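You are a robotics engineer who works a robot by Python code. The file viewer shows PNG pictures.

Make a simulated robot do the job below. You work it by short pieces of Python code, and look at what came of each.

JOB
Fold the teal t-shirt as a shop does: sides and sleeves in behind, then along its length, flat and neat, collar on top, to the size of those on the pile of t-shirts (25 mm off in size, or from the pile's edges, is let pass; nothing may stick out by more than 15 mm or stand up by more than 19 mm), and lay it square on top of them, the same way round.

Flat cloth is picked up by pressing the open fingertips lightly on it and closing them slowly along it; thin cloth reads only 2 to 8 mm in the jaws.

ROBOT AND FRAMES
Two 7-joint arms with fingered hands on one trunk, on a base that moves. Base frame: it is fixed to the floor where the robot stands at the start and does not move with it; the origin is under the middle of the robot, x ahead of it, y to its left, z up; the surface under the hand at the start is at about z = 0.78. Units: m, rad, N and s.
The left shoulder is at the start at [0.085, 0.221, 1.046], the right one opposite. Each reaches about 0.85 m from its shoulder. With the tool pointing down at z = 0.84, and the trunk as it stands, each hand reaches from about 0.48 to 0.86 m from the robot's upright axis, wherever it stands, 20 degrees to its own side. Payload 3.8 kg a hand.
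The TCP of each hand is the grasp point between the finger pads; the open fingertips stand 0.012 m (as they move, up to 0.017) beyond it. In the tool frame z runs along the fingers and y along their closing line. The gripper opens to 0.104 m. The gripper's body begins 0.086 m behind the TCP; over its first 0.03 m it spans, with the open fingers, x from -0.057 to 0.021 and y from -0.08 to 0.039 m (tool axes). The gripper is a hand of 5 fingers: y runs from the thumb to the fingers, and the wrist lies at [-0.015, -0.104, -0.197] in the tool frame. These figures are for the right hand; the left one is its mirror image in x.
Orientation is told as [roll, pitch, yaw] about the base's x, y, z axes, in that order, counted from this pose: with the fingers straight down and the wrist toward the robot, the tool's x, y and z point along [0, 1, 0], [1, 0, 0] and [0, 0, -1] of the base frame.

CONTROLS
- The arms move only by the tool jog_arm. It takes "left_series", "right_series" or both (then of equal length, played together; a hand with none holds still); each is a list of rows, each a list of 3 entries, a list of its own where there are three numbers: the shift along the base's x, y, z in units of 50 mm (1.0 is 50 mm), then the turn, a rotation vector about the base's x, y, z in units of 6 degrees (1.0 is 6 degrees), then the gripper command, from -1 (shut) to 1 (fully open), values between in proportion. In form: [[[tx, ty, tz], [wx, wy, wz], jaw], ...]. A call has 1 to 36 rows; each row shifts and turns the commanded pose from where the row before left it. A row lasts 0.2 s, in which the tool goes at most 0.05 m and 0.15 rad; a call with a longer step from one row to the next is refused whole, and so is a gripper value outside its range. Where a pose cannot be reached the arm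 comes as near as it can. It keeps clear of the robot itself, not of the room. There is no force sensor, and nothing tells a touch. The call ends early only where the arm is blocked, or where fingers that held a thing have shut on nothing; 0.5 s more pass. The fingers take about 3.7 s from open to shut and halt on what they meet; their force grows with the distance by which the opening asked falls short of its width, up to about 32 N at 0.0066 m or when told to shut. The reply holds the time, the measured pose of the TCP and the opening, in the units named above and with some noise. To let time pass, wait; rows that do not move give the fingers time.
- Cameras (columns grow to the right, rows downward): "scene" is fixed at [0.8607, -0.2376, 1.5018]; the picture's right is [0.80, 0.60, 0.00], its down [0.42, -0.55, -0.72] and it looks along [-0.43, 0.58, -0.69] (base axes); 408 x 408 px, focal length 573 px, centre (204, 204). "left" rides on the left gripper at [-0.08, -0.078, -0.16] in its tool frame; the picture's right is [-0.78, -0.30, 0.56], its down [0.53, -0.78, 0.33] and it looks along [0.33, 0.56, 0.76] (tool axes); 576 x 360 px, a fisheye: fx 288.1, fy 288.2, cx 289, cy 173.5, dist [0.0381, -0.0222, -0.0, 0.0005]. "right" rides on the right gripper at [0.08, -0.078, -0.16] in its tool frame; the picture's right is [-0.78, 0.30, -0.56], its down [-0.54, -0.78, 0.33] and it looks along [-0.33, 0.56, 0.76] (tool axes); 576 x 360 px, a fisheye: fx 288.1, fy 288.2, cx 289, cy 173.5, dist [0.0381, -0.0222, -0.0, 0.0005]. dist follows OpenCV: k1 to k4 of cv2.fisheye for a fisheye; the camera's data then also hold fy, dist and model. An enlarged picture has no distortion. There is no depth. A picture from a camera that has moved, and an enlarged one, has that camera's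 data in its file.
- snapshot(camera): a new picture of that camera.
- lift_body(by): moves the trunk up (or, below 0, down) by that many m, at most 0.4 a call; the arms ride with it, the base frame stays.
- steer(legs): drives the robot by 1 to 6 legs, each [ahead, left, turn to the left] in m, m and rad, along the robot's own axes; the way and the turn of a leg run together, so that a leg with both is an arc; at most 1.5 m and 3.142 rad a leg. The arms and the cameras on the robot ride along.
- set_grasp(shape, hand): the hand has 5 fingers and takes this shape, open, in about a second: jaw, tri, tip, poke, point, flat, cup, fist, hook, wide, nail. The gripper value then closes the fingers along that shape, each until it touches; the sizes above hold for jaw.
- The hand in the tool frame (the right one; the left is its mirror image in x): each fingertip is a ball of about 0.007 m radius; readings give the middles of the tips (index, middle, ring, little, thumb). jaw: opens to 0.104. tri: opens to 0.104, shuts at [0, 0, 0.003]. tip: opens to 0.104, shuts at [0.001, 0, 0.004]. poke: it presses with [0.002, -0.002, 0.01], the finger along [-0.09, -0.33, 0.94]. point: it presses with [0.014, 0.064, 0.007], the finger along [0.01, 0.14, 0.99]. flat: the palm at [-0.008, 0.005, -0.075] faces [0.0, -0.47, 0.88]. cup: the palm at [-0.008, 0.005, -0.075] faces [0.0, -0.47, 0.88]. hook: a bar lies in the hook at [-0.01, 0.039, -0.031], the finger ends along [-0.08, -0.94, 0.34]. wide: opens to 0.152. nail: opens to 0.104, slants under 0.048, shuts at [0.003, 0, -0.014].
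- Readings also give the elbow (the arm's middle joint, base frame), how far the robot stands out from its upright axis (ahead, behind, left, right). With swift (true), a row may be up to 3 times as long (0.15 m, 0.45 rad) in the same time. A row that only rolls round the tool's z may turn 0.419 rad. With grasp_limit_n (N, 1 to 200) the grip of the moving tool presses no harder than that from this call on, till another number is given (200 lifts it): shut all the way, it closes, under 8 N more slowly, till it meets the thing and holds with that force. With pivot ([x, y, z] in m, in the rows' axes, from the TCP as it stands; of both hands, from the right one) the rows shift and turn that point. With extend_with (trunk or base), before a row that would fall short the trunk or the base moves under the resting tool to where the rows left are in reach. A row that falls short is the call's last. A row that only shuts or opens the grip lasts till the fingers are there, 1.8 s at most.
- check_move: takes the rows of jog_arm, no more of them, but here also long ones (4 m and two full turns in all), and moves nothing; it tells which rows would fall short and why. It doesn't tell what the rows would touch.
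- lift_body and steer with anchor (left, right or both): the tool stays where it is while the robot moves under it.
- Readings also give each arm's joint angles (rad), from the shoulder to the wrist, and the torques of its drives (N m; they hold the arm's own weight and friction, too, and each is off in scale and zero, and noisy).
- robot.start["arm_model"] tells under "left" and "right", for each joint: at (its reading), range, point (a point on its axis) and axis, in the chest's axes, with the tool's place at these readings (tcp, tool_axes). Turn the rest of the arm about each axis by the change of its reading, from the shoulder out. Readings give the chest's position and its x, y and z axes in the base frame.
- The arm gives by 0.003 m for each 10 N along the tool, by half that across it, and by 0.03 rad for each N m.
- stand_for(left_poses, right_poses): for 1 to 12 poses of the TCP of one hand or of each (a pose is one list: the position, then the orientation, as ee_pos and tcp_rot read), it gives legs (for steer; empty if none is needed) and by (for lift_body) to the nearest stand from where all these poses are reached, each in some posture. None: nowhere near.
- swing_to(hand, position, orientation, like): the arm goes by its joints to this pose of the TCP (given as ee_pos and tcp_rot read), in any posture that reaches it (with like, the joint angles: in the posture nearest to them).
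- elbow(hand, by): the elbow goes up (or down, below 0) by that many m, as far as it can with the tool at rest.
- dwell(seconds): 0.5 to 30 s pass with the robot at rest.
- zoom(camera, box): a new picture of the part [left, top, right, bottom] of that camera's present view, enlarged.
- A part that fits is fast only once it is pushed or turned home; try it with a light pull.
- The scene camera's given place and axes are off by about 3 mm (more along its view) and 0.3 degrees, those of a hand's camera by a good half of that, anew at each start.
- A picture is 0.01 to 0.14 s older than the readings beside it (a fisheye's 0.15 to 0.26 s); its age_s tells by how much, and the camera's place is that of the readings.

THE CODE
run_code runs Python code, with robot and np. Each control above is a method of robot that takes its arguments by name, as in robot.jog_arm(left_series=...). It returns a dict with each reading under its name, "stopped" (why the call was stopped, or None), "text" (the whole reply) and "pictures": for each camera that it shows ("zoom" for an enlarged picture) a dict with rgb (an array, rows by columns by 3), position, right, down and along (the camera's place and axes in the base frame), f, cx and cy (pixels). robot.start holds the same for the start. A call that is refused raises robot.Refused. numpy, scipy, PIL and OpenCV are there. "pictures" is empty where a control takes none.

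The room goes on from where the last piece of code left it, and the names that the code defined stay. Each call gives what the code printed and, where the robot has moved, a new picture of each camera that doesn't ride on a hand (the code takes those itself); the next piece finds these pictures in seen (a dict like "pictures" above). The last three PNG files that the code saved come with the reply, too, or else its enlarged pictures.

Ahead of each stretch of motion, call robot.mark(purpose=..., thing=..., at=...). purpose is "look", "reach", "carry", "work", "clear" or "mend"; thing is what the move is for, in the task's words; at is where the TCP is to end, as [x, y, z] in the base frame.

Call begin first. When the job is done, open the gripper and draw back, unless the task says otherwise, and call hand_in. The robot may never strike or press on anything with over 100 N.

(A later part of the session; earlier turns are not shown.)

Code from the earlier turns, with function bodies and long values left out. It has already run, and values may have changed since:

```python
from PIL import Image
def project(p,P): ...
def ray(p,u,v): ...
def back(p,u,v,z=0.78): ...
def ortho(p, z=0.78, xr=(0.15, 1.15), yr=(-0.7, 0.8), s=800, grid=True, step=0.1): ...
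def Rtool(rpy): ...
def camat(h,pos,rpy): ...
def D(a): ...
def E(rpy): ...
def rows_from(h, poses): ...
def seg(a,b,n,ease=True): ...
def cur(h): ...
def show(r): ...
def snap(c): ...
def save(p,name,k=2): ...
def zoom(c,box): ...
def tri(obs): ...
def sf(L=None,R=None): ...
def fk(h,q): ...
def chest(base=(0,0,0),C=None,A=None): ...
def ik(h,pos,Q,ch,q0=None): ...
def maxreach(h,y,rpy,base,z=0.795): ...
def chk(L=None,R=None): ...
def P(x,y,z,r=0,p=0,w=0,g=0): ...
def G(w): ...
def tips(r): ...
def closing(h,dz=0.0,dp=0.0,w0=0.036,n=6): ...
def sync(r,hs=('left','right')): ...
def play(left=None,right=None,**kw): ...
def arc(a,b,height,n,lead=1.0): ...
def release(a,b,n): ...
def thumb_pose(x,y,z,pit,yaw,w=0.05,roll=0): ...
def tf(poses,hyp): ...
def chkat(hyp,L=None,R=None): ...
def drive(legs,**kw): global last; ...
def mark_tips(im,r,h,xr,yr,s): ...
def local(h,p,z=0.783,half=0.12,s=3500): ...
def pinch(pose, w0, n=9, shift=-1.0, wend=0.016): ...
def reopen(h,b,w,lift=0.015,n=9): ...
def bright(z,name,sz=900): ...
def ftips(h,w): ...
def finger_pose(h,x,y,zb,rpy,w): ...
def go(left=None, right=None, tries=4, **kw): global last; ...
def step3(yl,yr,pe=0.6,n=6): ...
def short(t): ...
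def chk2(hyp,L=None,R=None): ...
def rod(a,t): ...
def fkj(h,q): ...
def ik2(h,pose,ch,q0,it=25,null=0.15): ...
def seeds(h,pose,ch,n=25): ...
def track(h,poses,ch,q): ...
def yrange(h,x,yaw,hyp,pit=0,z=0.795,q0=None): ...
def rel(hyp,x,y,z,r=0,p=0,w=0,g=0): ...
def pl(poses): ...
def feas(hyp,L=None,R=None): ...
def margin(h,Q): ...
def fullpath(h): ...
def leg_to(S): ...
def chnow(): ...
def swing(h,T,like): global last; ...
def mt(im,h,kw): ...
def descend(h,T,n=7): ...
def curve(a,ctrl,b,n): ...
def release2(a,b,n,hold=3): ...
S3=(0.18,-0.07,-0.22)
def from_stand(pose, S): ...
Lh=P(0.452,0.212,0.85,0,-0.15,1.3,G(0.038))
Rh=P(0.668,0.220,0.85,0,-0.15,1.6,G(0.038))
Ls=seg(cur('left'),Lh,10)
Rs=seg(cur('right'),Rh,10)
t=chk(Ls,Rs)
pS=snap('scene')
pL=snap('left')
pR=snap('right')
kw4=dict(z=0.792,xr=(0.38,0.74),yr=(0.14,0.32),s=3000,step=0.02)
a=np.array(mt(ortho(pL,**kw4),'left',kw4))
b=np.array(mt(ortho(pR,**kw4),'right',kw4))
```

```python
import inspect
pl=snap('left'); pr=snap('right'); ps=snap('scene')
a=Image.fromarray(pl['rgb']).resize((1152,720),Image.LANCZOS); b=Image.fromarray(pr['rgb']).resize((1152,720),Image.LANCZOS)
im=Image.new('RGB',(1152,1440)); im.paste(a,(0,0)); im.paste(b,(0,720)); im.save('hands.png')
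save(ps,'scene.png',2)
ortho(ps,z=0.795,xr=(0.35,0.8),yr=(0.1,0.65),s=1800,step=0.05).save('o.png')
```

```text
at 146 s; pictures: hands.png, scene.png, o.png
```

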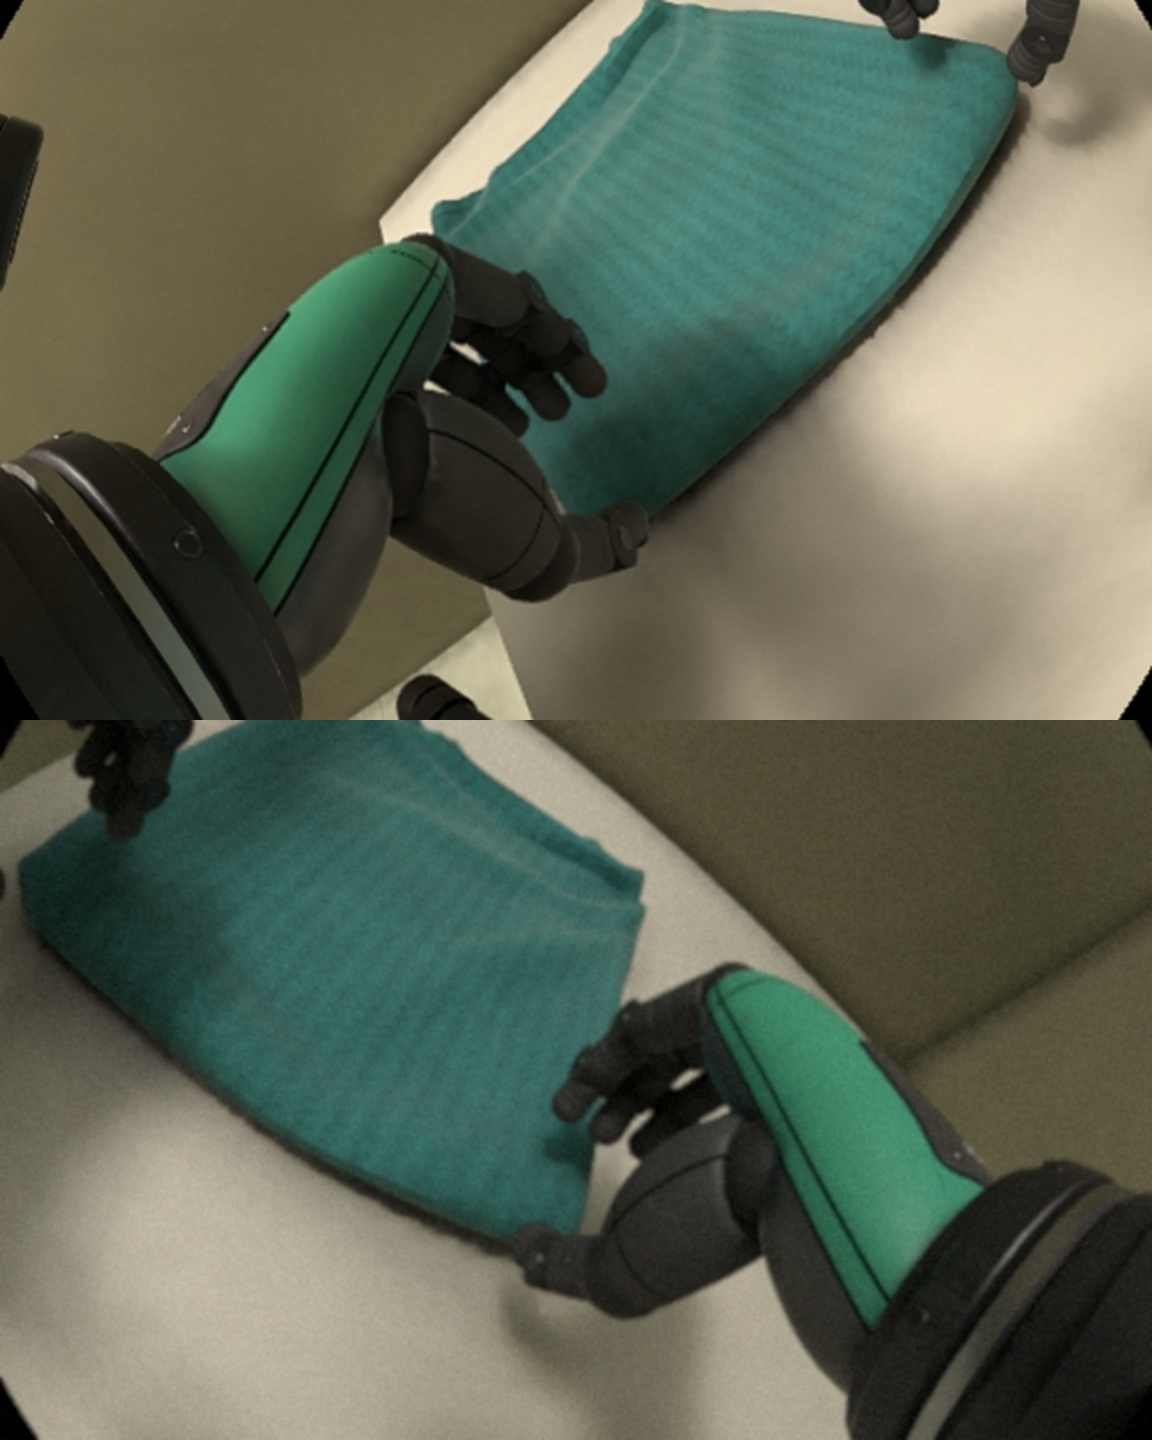

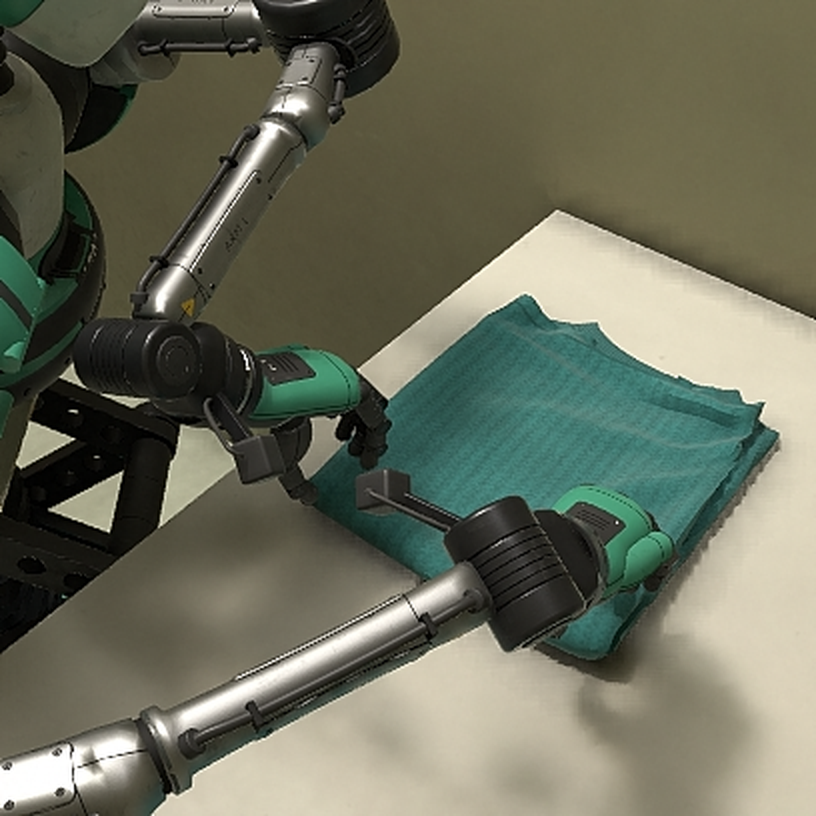

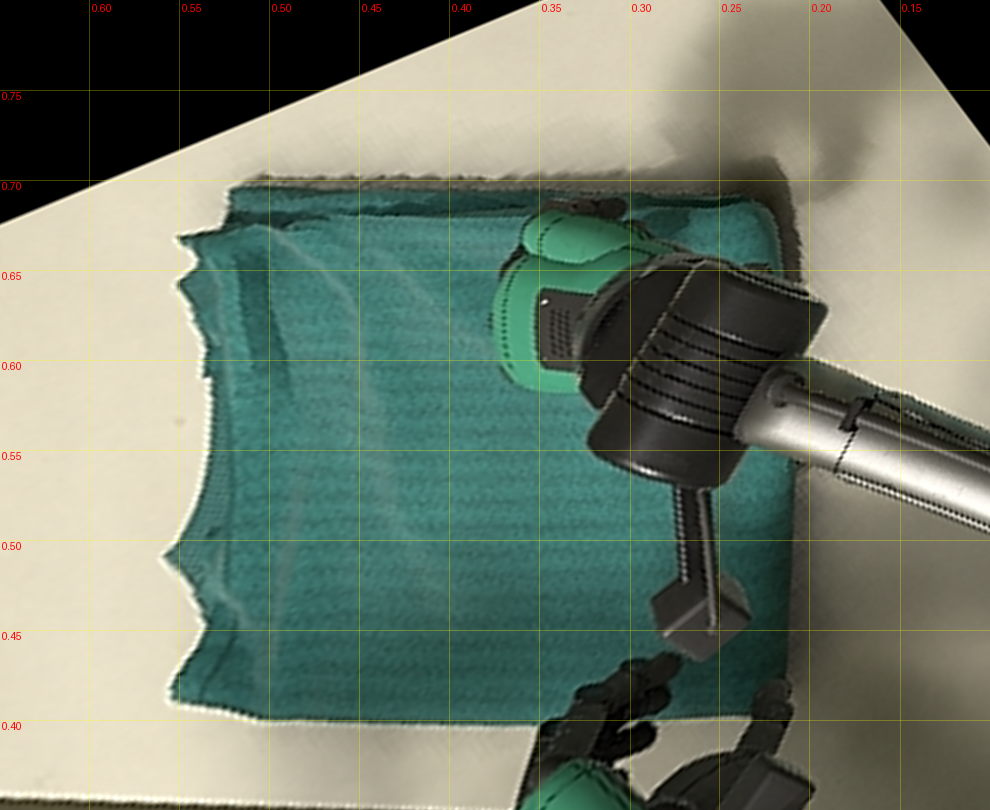

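```python
w0=0.038
TL=P(0.452,0.214,0.7975,0,-0.2,1.3,G(w0)); TR=P(0.668,0.220,0.7975,0,-0.2,1.6,G(w0))
L=descend('left',TL,7); Rr=descend('right',TR,7)
print(chk(L,Rr))
robot.mark(purpose='reach',thing='folded edge of the teal t-shirt',at=[0.668,0.220,0.7975])
r=go(left=L,right=Rr); tips(r)
zl=zoom('left',[230,150,390,310]); zr=zoom('right',[190,150,350,310])
im=Image.new('RGB',(1400,700))
for i,z in enumerate([zl,zr]):
    a=np.clip((z['rgb']/255.)**0.65*255,0,255).astype(np.uint8); im.paste(Image.fromarray(a).resize((700,700),Image.LANCZOS),(700*i,0))
im.save('z.png')
```

```text
every row is in reach
t 148.1 stopped None
left [0.4522, 0.2139, 0.7976] [-0.002, -0.199, 1.3] w 0.04 elb [0.3189, 0.383, 1.076] cmd [0.452  0.214  0.7975]
right [0.6682, 0.2194, 0.7985] [0.003, -0.2, 1.602] w 0.0386 elb [0.53, -0.2059, 1.0191] cmd [0.668  0.22   0.7975]
base [0.1036, 0.1, 0.66] chest [0.1374, 0.1292, 1.0565] [-0.137, 0.32]
left tips [[-0.0066, 0.0258, 0.0044], [0.0112, 0.0261, 0.0032], [0.0276, 0.0271, 0.0], [0.0432, 0.0287, -0.0125], [0.0005, -0.0265, 0.0032]] tq [8.99, 1.53, 6.0, -0.19, -0.31, -0.71, 0.03]
right tips [[0.0058, 0.0263, 0.0039], [-0.011, 0.0266, 0.0033], [-0.0277, 0.0268, 0.0011], [-0.0431, 0.0289, -0.0123], [-0.0003, -0.0271, 0.003]] tq [9.69, 4.58, 8.26, 1.66, 0.3, 0.36, 0.0]
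at 148 s; pictures: scene, z.png
```

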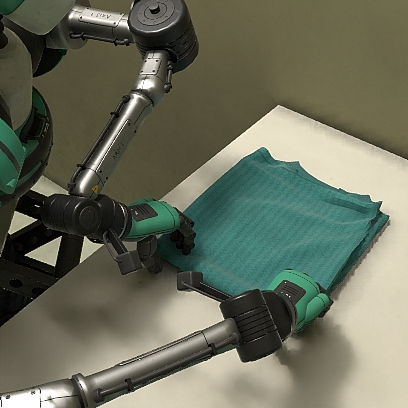

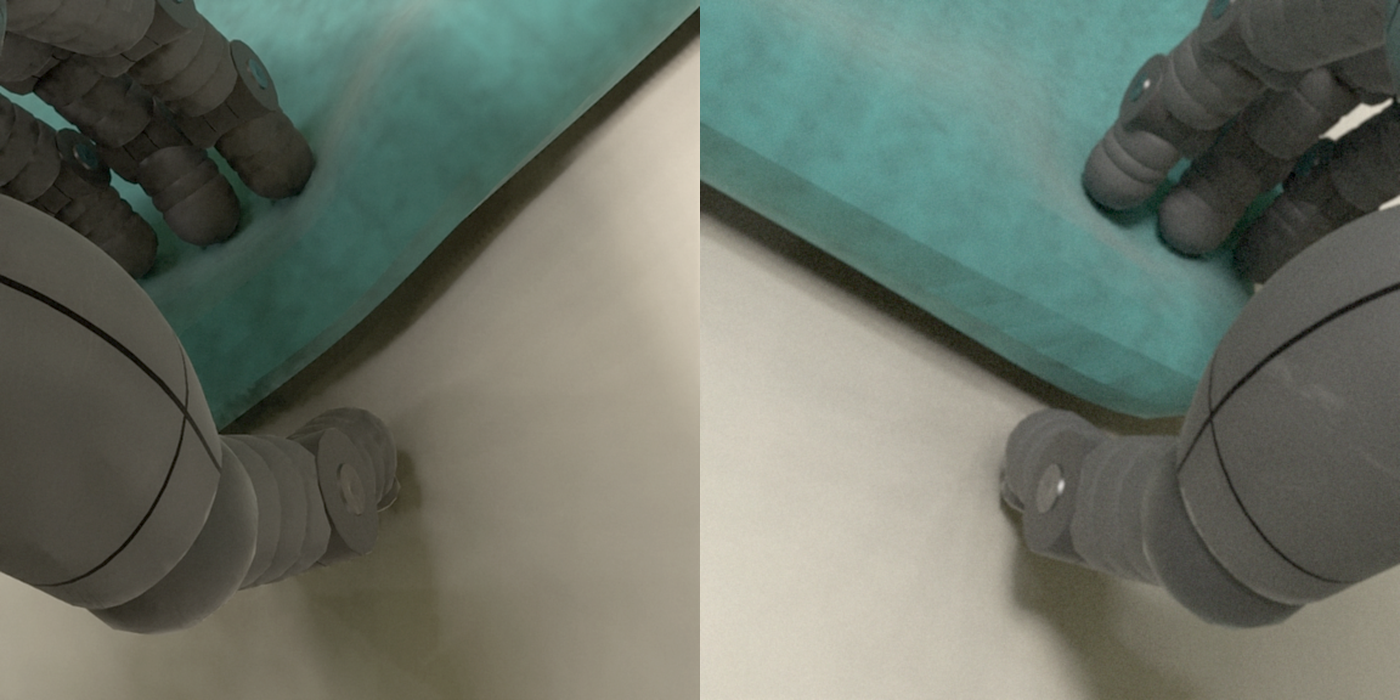

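```python
def two(name='z.png',bl=[230,150,390,310],br=[190,150,350,310]):
    zl=zoom('left',bl); zr=zoom('right',br)
    im=Image.new('RGB',(1400,700))
    for i,z in enumerate([zl,zr]):
        a=np.clip((z['rgb']/255.)**0.65*255,0,255).astype(np.uint8); im.paste(Image.fromarray(a).resize((700,700),Image.LANCZOS),(700*i,0))
    im.save(name); return zl,zr
aL=cur('left'); aR=cur('right')
L=pinch((aL[0]+[0,0,-0.0025],aL[1],aL[2]),0.038,6,+1,0.018)[:-1]
Rr=pinch((aR[0]+[0,0,-0.0005],aR[1],aR[2]),0.038,6,+1,0.018)[:-1]
robot.mark(purpose='reach',thing='folded edge of the teal t-shirt',at=[float(v) for v in Rr[-1][0]])
r=go(left=L,right=Rr,grasp_limit_n=14); tips(r)
zl,zr=two()
```

```text
t 149.8 stopped None
left [0.4545, 0.2235, 0.7956] [-0.002, -0.199, 1.3] w 0.0198 elb [0.3169, 0.3919, 1.072] cmd [0.4547 0.2236 0.795 ]
right [0.6673, 0.23, 0.7984] [0.004, -0.2, 1.604] w 0.0196 elb [0.5351, -0.199, 1.015] cmd [0.6677 0.23   0.797 ]
base [0.1036, 0.1, 0.66] chest [0.1368, 0.129, 1.0578] [-0.137, 0.32]
left tips [[-0.0057, 0.0132, 0.0026], [0.0112, 0.0157, 0.0032], [0.028, 0.0136, 0.0001], [0.0417, 0.0148, -0.0116], [-0.0014, -0.0067, -0.001]] tq [8.72, 1.2, 5.56, 0.56, -0.03, -0.35, -0.08]
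right tips [[0.0049, 0.0142, 0.003], [-0.0111, 0.0163, 0.0027], [-0.0284, 0.0138, 0.0008], [-0.0428, 0.0152, -0.0118], [0.0008, -0.0064, -0.0002]] tq [9.46, 4.24, 7.79, 1.36, 0.17, 0.35, -0.03]
at 150 s; pictures: scene, z.png
```

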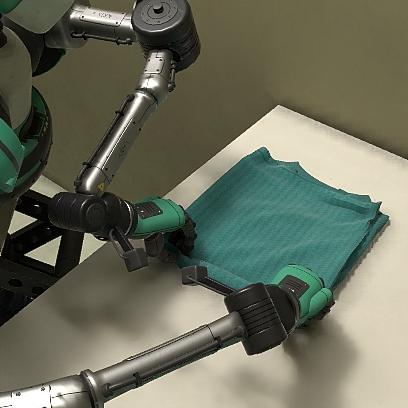

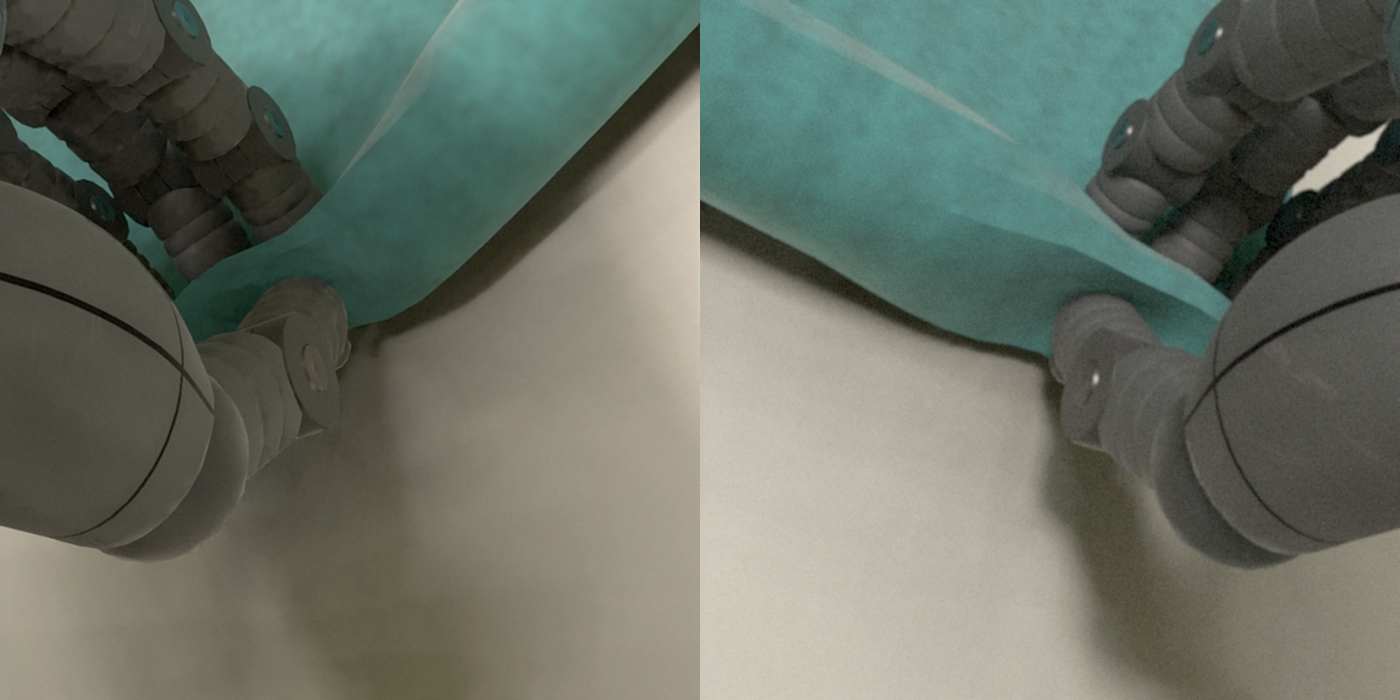

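```python
aL=cur('left'); aR=cur('right')
robot.mark(purpose='carry',thing='folded teal t-shirt',at=[0.668,0.24,0.86])
r=go(left=[(aL[0],aL[1],-1)],right=[(aR[0],aR[1],-1)],grasp_limit_n=14); tips(r)
zl,zr=two('z0.png')
```

```text
t 150.6 stopped None
left [0.4546, 0.2235, 0.7966] [-0.002, -0.201, 1.3] w 0.0132 elb [0.317, 0.3919, 1.073] cmd [0.4547 0.2236 0.795 ]
right [0.6675, 0.2299, 0.7984] [0.004, -0.2, 1.604] w 0.0144 elb [0.5351, -0.199, 1.015] cmd [0.6677 0.23   0.797 ]
base [0.1037, 0.1, 0.66] chest [0.137, 0.1291, 1.0577] [-0.137, 0.32]
left tips [[-0.0064, 0.0121, 0.0038], [0.0107, 0.0128, 0.003], [0.0283, 0.01, 0.001], [0.0427, 0.011, -0.0126], [-0.0027, -0.0057, 0.0006]] tq [7.95, 0.76, 5.16, 0.75, 0.09, -0.06, -0.08]
right tips [[0.0051, 0.0125, 0.0032], [-0.0111, 0.0134, 0.0027], [-0.0277, 0.0112, 0.0001], [-0.0421, 0.0119, -0.0121], [0.0006, -0.0067, 0.0017]] tq [9.84, 4.59, 7.79, 1.49, 0.13, 0.29, 0.0]
at 151 s; pictures: scene, z0.png
```

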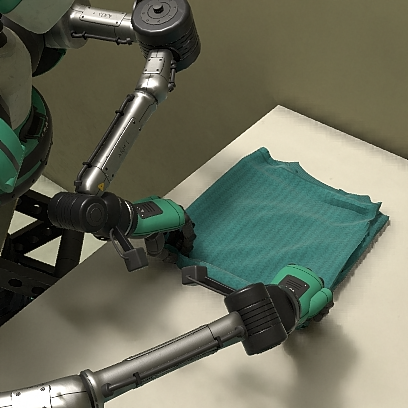

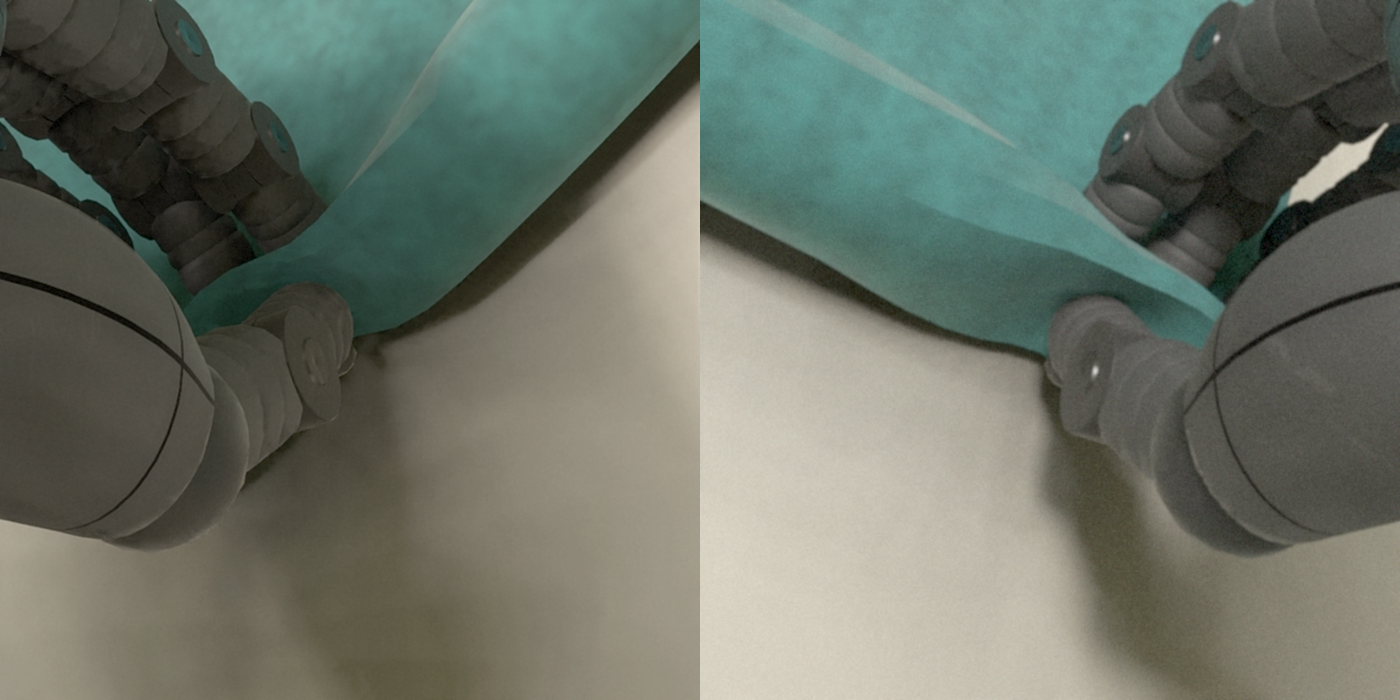

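```python
aL=cur('left'); aR=cur('right')
bL=P(aL[0][0],aL[0][1]+0.016,0.875,0,-0.2,1.3,-1); bR=P(aR[0][0],aR[0][1]+0.016,0.875,0,-0.2,1.6,-1)
L=curve(aL,aL[0]+[0,0.002,0.04],bL,6); Rr=curve(aR,aR[0]+[0,0.002,0.04],bR,6)
robot.mark(purpose='carry',thing='folded teal t-shirt',at=[float(v) for v in bR[0]])
r=go(left=L,right=Rr); tips(r)
zl,zr=two('z0.png')
def both(name='hands.png'):
    pl=snap('left'); pr=snap('right')
    a=Image.fromarray(pl['rgb']).resize((1152,720),Image.LANCZOS); b=Image.fromarray(pr['rgb']).resize((1152,720),Image.LANCZOS)
    im=Image.new('RGB',(1152,1440)); im.paste(a,(0,0)); im.paste(b,(0,720)); im.save(name); return pl,pr
pl,pr=both()
bright(zoom('scene',[130,120,408,398]),'s.png')
```

```text
t 152.5 stopped None
left [0.4544, 0.2397, 0.8752] [0.0, -0.199, 1.302] w 0.0094 elb [0.2999, 0.407, 1.1381] cmd [0.4547 0.2396 0.875 ]
right [0.668, 0.2461, 0.8756] [0.005, -0.201, 1.6] w 0.0086 elb [0.5429, -0.1901, 1.024] cmd [0.6677 0.246  0.875 ]
base [0.1036, 0.1, 0.66] chest [0.1374, 0.129, 1.0575] [-0.137, 0.32]
left tips [[-0.0048, 0.0126, 0.0038], [0.0106, 0.0111, 0.0029], [0.0268, 0.0074, -0.0001], [0.0425, 0.0087, -0.0125], [-0.0027, -0.0057, 0.0006]] tq [8.97, 2.86, 5.79, -1.54, -0.44, -0.83, 0.0]
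right tips [[0.0071, 0.0125, 0.0042], [-0.0101, 0.012, 0.0041], [-0.0268, 0.0083, 0.0007], [-0.0429, 0.008, -0.0123], [0.0006, -0.0067, 0.0017]] tq [11.02, 2.47, 8.96, 0.94, 0.34, 0.78, -0.02]
at 153 s; pictures: scene, z0.png, hands.png, s.png
```

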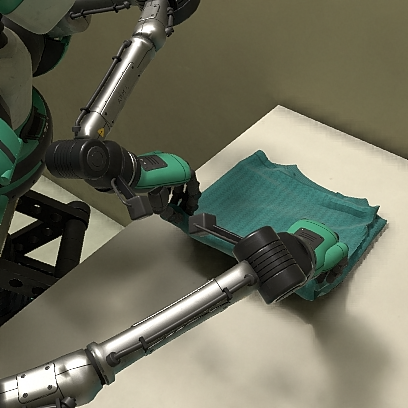

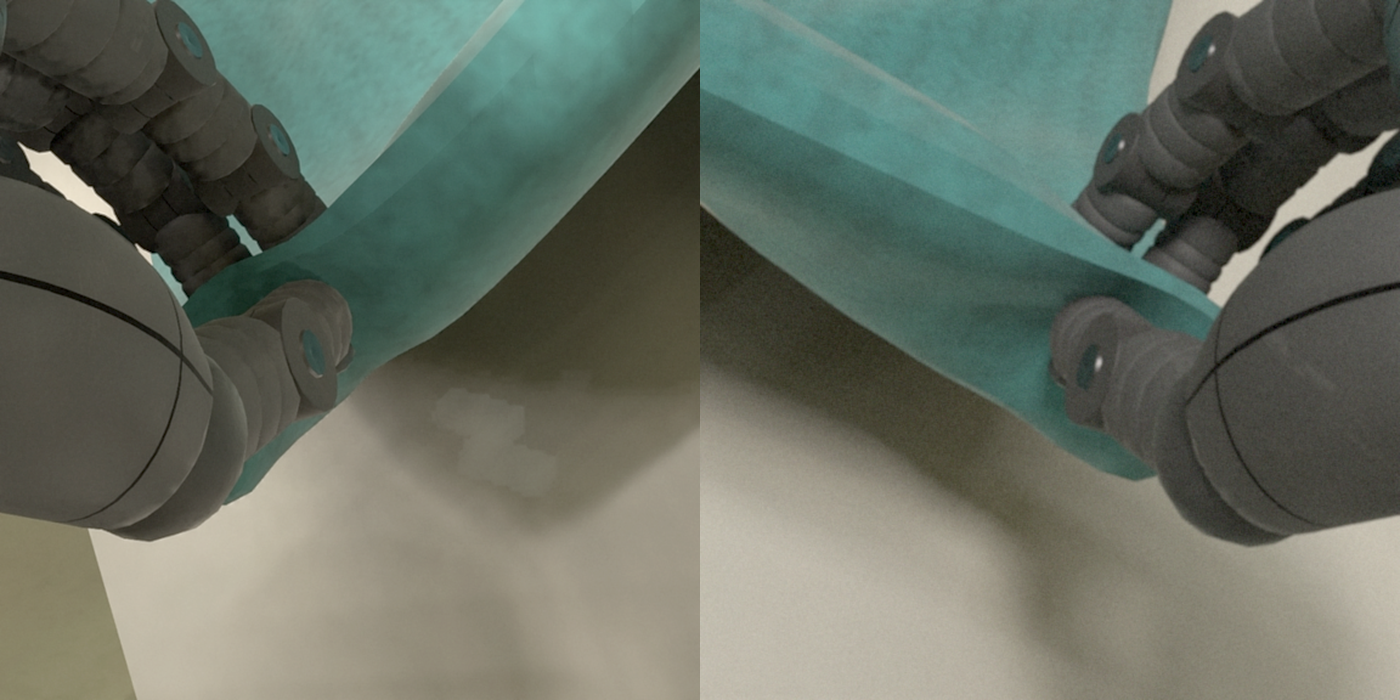

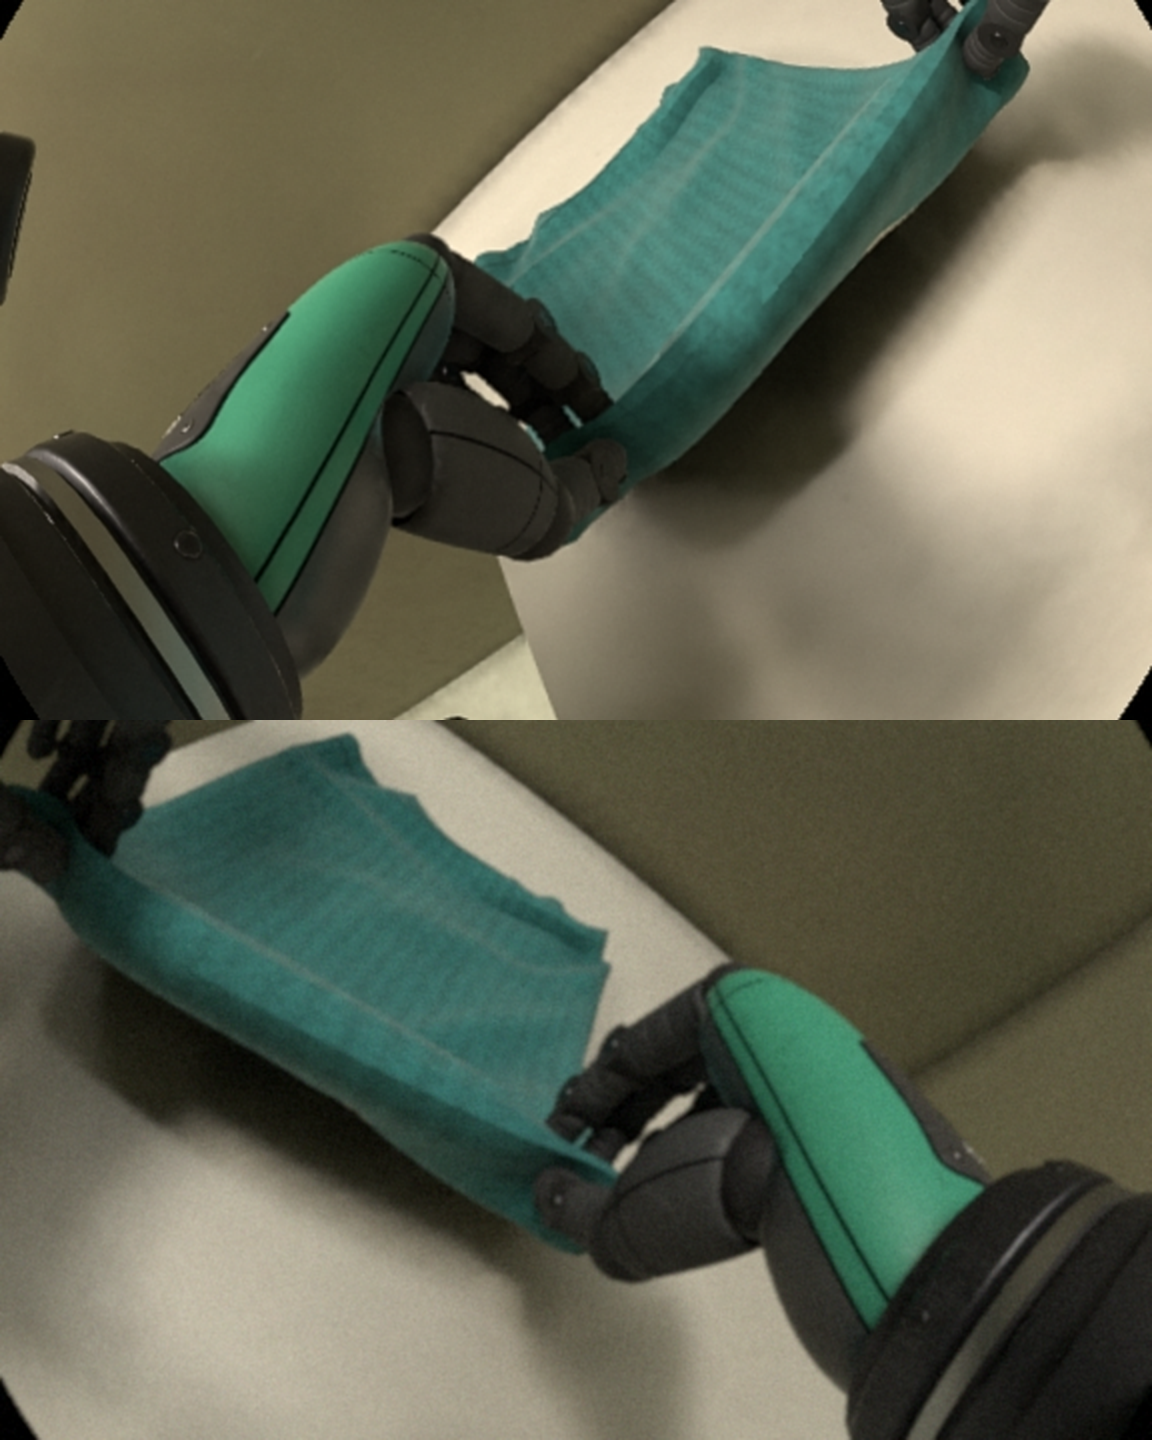

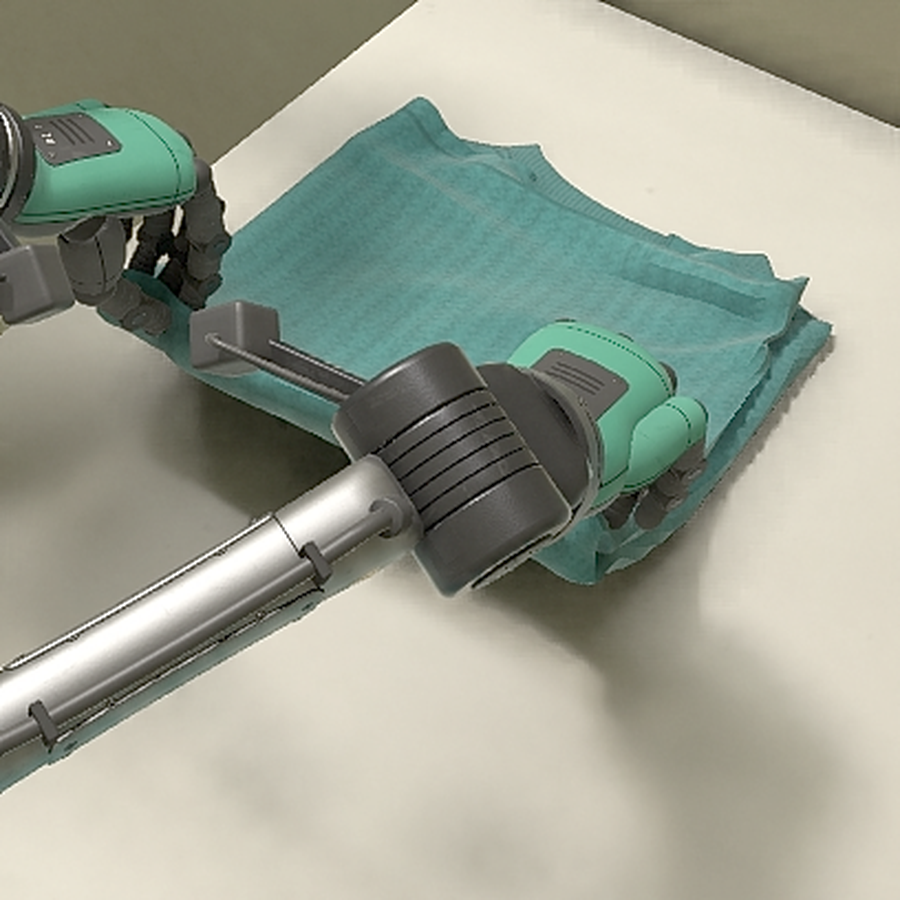

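```python
def pair(c,ang,half,pitL,pitR,dyL,dyR,g=-1):
    # c centre, ang = direction from left to right hand; hand yaw = ang+dy
    d=np.array([np.cos(ang),np.sin(ang),0])*half
    return (np.array(c)-d,E([0,pitL,ang+dyL]),g),(np.array(c)+d,E([0,pitR,ang+dyR]),g)
aL=cur('left'); aR=cur('right')
c0=(aL[0]+aR[0])/2; d=aR[0]-aL[0]; ang0=np.arctan2(d[1],d[0]); half0=np.linalg.norm(d)/2
dyL=1.3-ang0; dyR=1.6-ang0
print(c0,ang0,half0,dyL,dyR)
angF=-np.pi/2+0.012
fL,fR=pair([0.60,-0.402,1.23],angF,0.1058,-0.2,-0.2,dyL,dyR)
gL,gR=from_stand(fL,S3),from_stand(fR,S3)
c1=(gL[0]+gR[0])/2; d=gR[0]-gL[0]; ang1=np.arctan2(d[1],d[0]); print(c1,ang1)
def sm(t): t=np.clip(t,0,1); return t*t*(3-2*t)
n=24; L=[];Rr=[]
k1=np.array([c0[0],0.275,0.99]); k2=np.array([c0[0]+0.005,0.31,1.25])
for i in range(1,n+1):
    t=i/n; s=0.45*t+0.55*(0.5-0.5*np.cos(np.pi*t))
    c=(1-s)**3*c0+3*s*(1-s)**2*k1+3*s*s*(1-s)*k2+s**3*c1
    q=sm((t-0.45)/0.55)
    a,b=pair(c,ang0+(ang1-ang0)*q,half0+(0.1058-half0)*q,-0.2,-0.2,dyL,dyR); L.append(a); Rr.append(b)
    print(i,np.round(c,3),round(q,2))
print(chk(L,Rr))
```

```text
[0.5612 0.2428 0.875 ] 0.02984638537626489 0.10656396867174431 1.270153614623735 1.5701536146237351
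[0.6271 0.2122 1.23  ] -0.6787963267948963
1 [0.561 0.245 0.882] 0.0
2 [0.561 0.247 0.892] 0.0
3 [0.561 0.25  0.904] 0.0
4 [0.561 0.254 0.918] 0.0
5 [0.562 0.257 0.935] 0.0
6 [0.562 0.261 0.955] 0.0
7 [0.563 0.265 0.976] 0.0
8 [0.564 0.268 1.   ] 0.0
9 [0.565 0.271 1.025] 0.0
10 [0.567 0.274 1.051] 0.0
11 [0.569 0.276 1.077] 0.0
12 [0.571 0.276 1.103] 0.02
13 [0.574 0.276 1.128] 0.07
14 [0.578 0.274 1.15 ] 0.15
15 [0.582 0.271 1.171] 0.24
16 [0.587 0.267 1.188] 0.34
17 [0.592 0.261 1.202] 0.45
18 [0.598 0.255 1.213] 0.57
19 [0.603 0.248 1.221] 0.68
20 [0.609 0.24  1.227] 0.78
21 [0.614 0.233 1.23 ] 0.87
22 [0.619 0.225 1.231] 0.94
23 [0.623 0.218 1.231] 0.98
24 [0.627 0.212 1.23 ] 1.0
every row is in reach
at 153 s; pictures: scene
```

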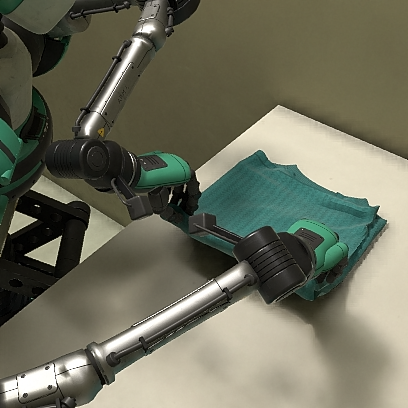

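```python
robot.mark(purpose='carry',thing='folded teal t-shirt',at=[float(v) for v in Rr[-1][0]])
r=go(left=L,right=Rr); tips(r)
print(r['left_joint angles'],r['right_joint angles'])
pl,pr=both()
ps=snap('scene'); save(ps,'s.png',2)
```

```text
t 158.2 stopped None
left [0.5442, 0.2781, 1.229] [0.003, -0.202, 0.593] w 0.0092 elb [0.1981, 0.418, 1.272] cmd [0.5447 0.2786 1.23  ]
right [0.7098, 0.1455, 1.2299] [-0.001, -0.2, 0.893] w 0.0058 elb [0.5591, -0.1409, 1.1279] cmd [0.7094 0.1457 1.23  ]
base [0.1036, 0.1, 0.66] chest [0.1374, 0.129, 1.0578] [-0.137, 0.32]
left tips [[-0.0048, 0.0126, 0.0038], [0.0106, 0.0111, 0.0029], [0.0268, 0.0074, -0.0001], [0.0425, 0.0087, -0.0125], [-0.0023, -0.0064, 0.0014]] tq [9.18, 6.52, 4.34, -3.74, -1.08, 0.45, -0.02]
right tips [[0.0067, 0.0114, 0.0046], [-0.0109, 0.0116, 0.0046], [-0.0274, 0.0056, 0.0008], [-0.0422, 0.0066, -0.0124], [-0.0013, -0.0083, 0.0017]] tq [11.3, -5.04, 5.94, -0.11, -0.34, 0.76, 0.0]
[2.698, -0.002, -1.41, 1.258, 1.548, -1.682, 1.213] [2.288, 1.11, -0.998, 1.541, 1.559, -1.726, 0.236]
at 159 s; pictures: scene, hands.png, s.png
```

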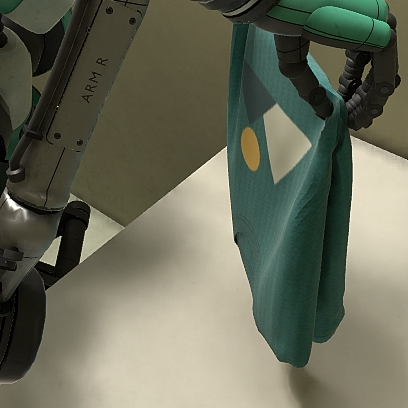

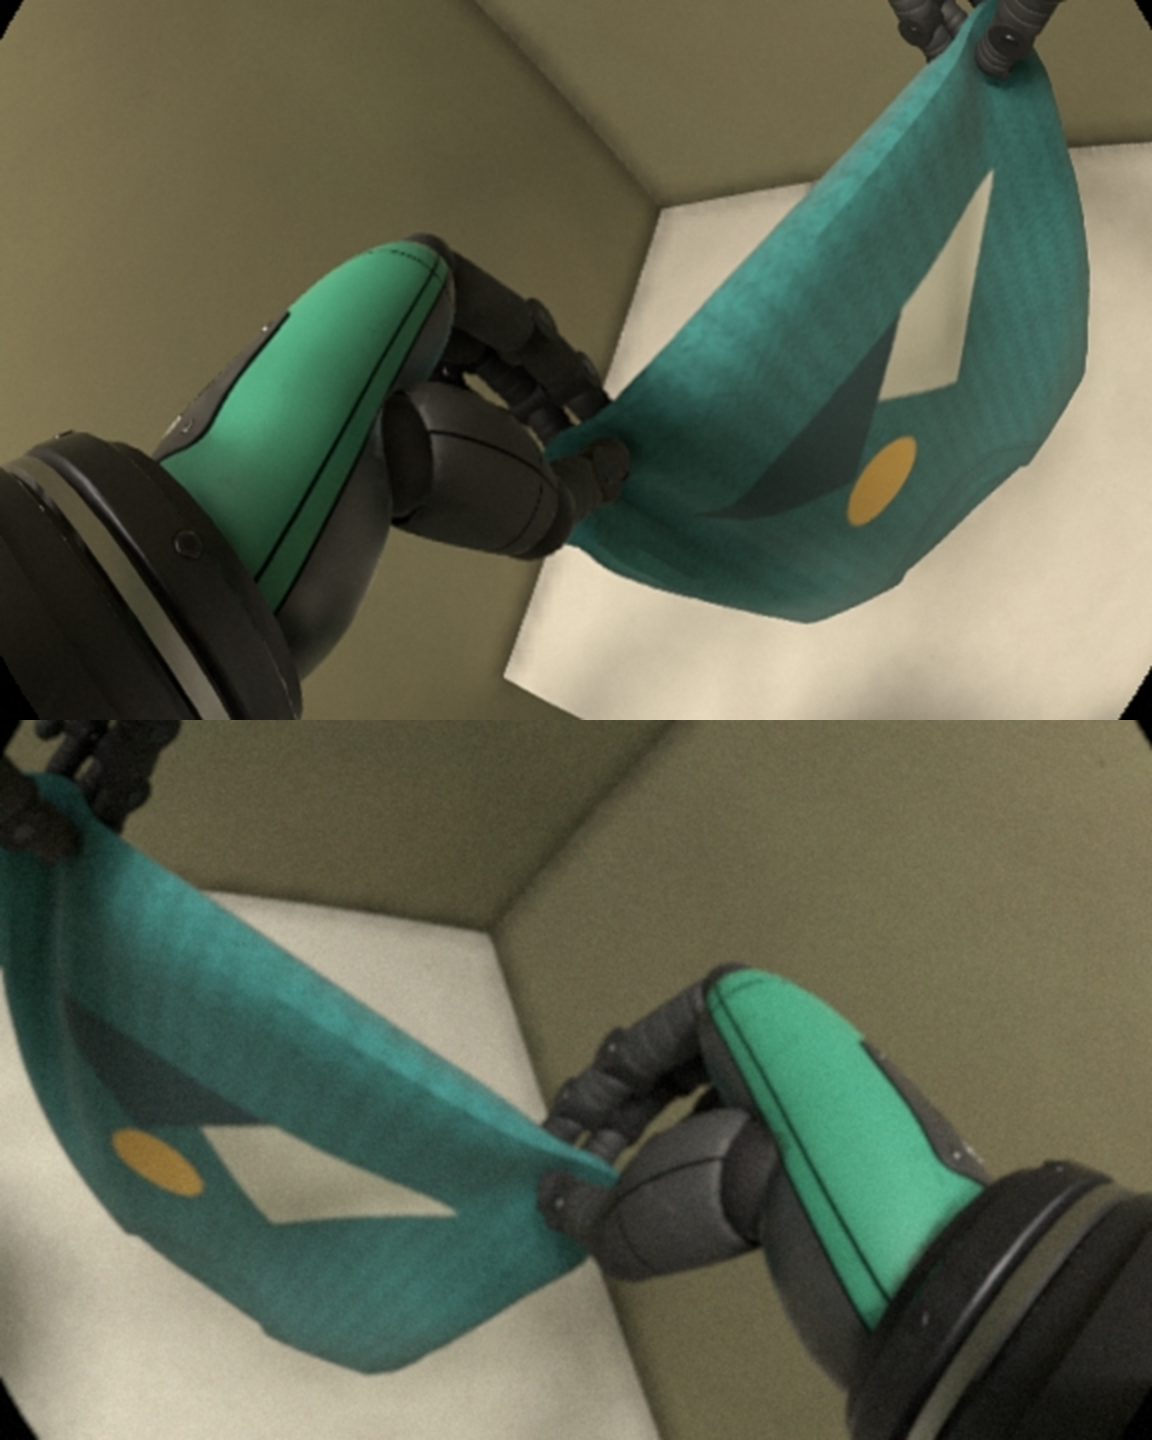

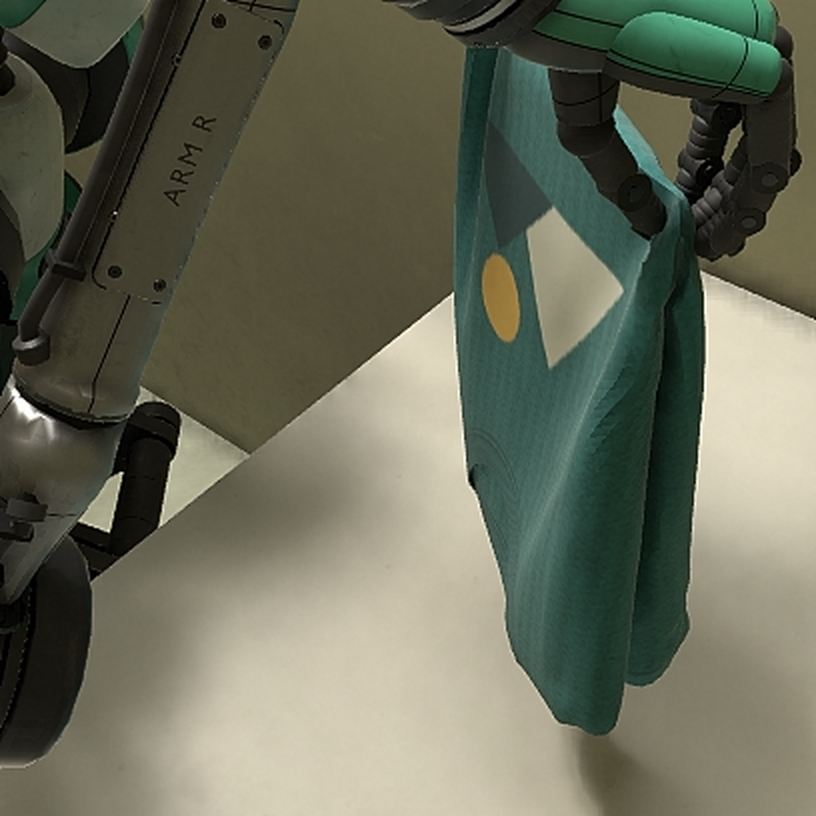

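```python
lg=leg_to(S3); print(lg)
robot.mark(purpose='carry',thing='folded teal t-shirt',at=[float(v) for v in fR[0]])
r=drive([lg]); tips(r)
print(r['text'][:300])
pl,pr=both()
```

```text
[0.03869609229023818, -0.18860223766062184, -0.88]
t 162.1 stopped None
left [0.5982, -0.2954, 1.2292] [0.004, -0.202, -0.281] w 0.008 elb [0.4831, 0.0609, 1.2718] cmd [ 0.5982 -0.2954  1.2292]
right [0.6024, -0.5068, 1.2298] [0.0, -0.201, 0.021] w 0.004 elb [0.286, -0.5752, 1.1279] cmd [ 0.6024 -0.5068  1.2298]
base [0.1772, -0.0672, -0.215] chest [0.2225, -0.0786, 1.0577] [-0.138, 0.319]
left tips [[-0.0063, 0.0115, 0.0034], [0.0099, 0.0104, 0.003], [0.0266, 0.0056, -0.0005], [0.0423, 0.0081, -0.0125], [-0.0043, -0.0047, 0.0015]] tq [9.43, 5.7, 4.18, -4.19, -0.96, 0.29, -0.01]
right tips [[0.0059, 0.0102, 0.0041], [-0.0108, 0.0093, 0.0034], [-0.0274, 0.0056, 0.0008], [-0.0422, 0.0066, -0.0124], [-0.0031, -0.0083, 0.0025]] tq [11.36, -4.52, 6.0, 0.14, -0.31, 0.84, -0.02]
time_s: 162.1
left_ee_pos: [0.5982, -0.2954, 1.2292]
left_tcp_rot: [0.004, -0.202, -0.281]
left_grip_width: 0.008
left_shape: jaw
left_fingertips: [[-0.0063, 0.0115, 0.0034], [0.0099, 0.0104, 0.003], [0.0266, 0.0056, -0.0005], [0.0423, 0.0081, -0.0125], [-0.0043, -0.0047, 0.0015]]
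left_joint angles:
at 162 s; pictures: scene, hands.png
```

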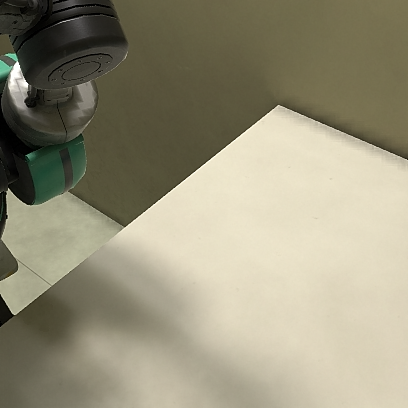

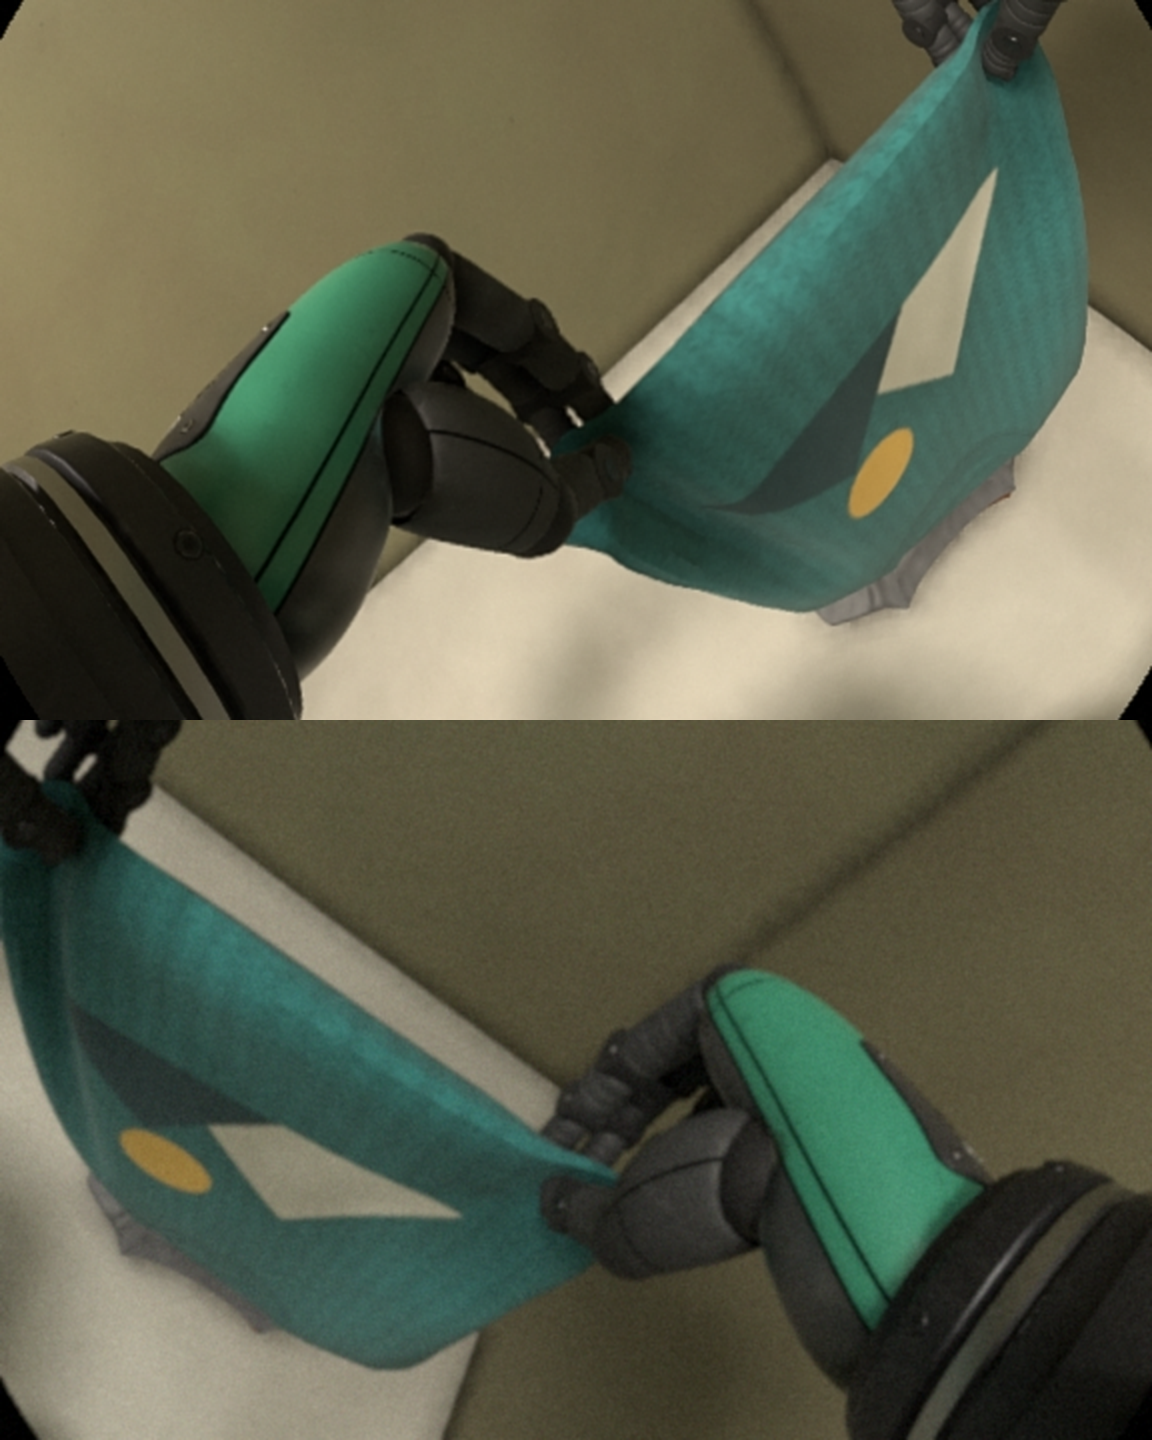

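```python
zL=zoom('left',[385,185,545,345]); zR=zoom('right',[25,190,185,350])
print(zL['rgb'].shape)
bright(zL,'zl.png',1000); bright(zR,'zr.png',1000)
a,b=two('z0.png')
```

```text
(576, 576, 3)
at 164 s; pictures: zl.png, zr.png, z0.png
```

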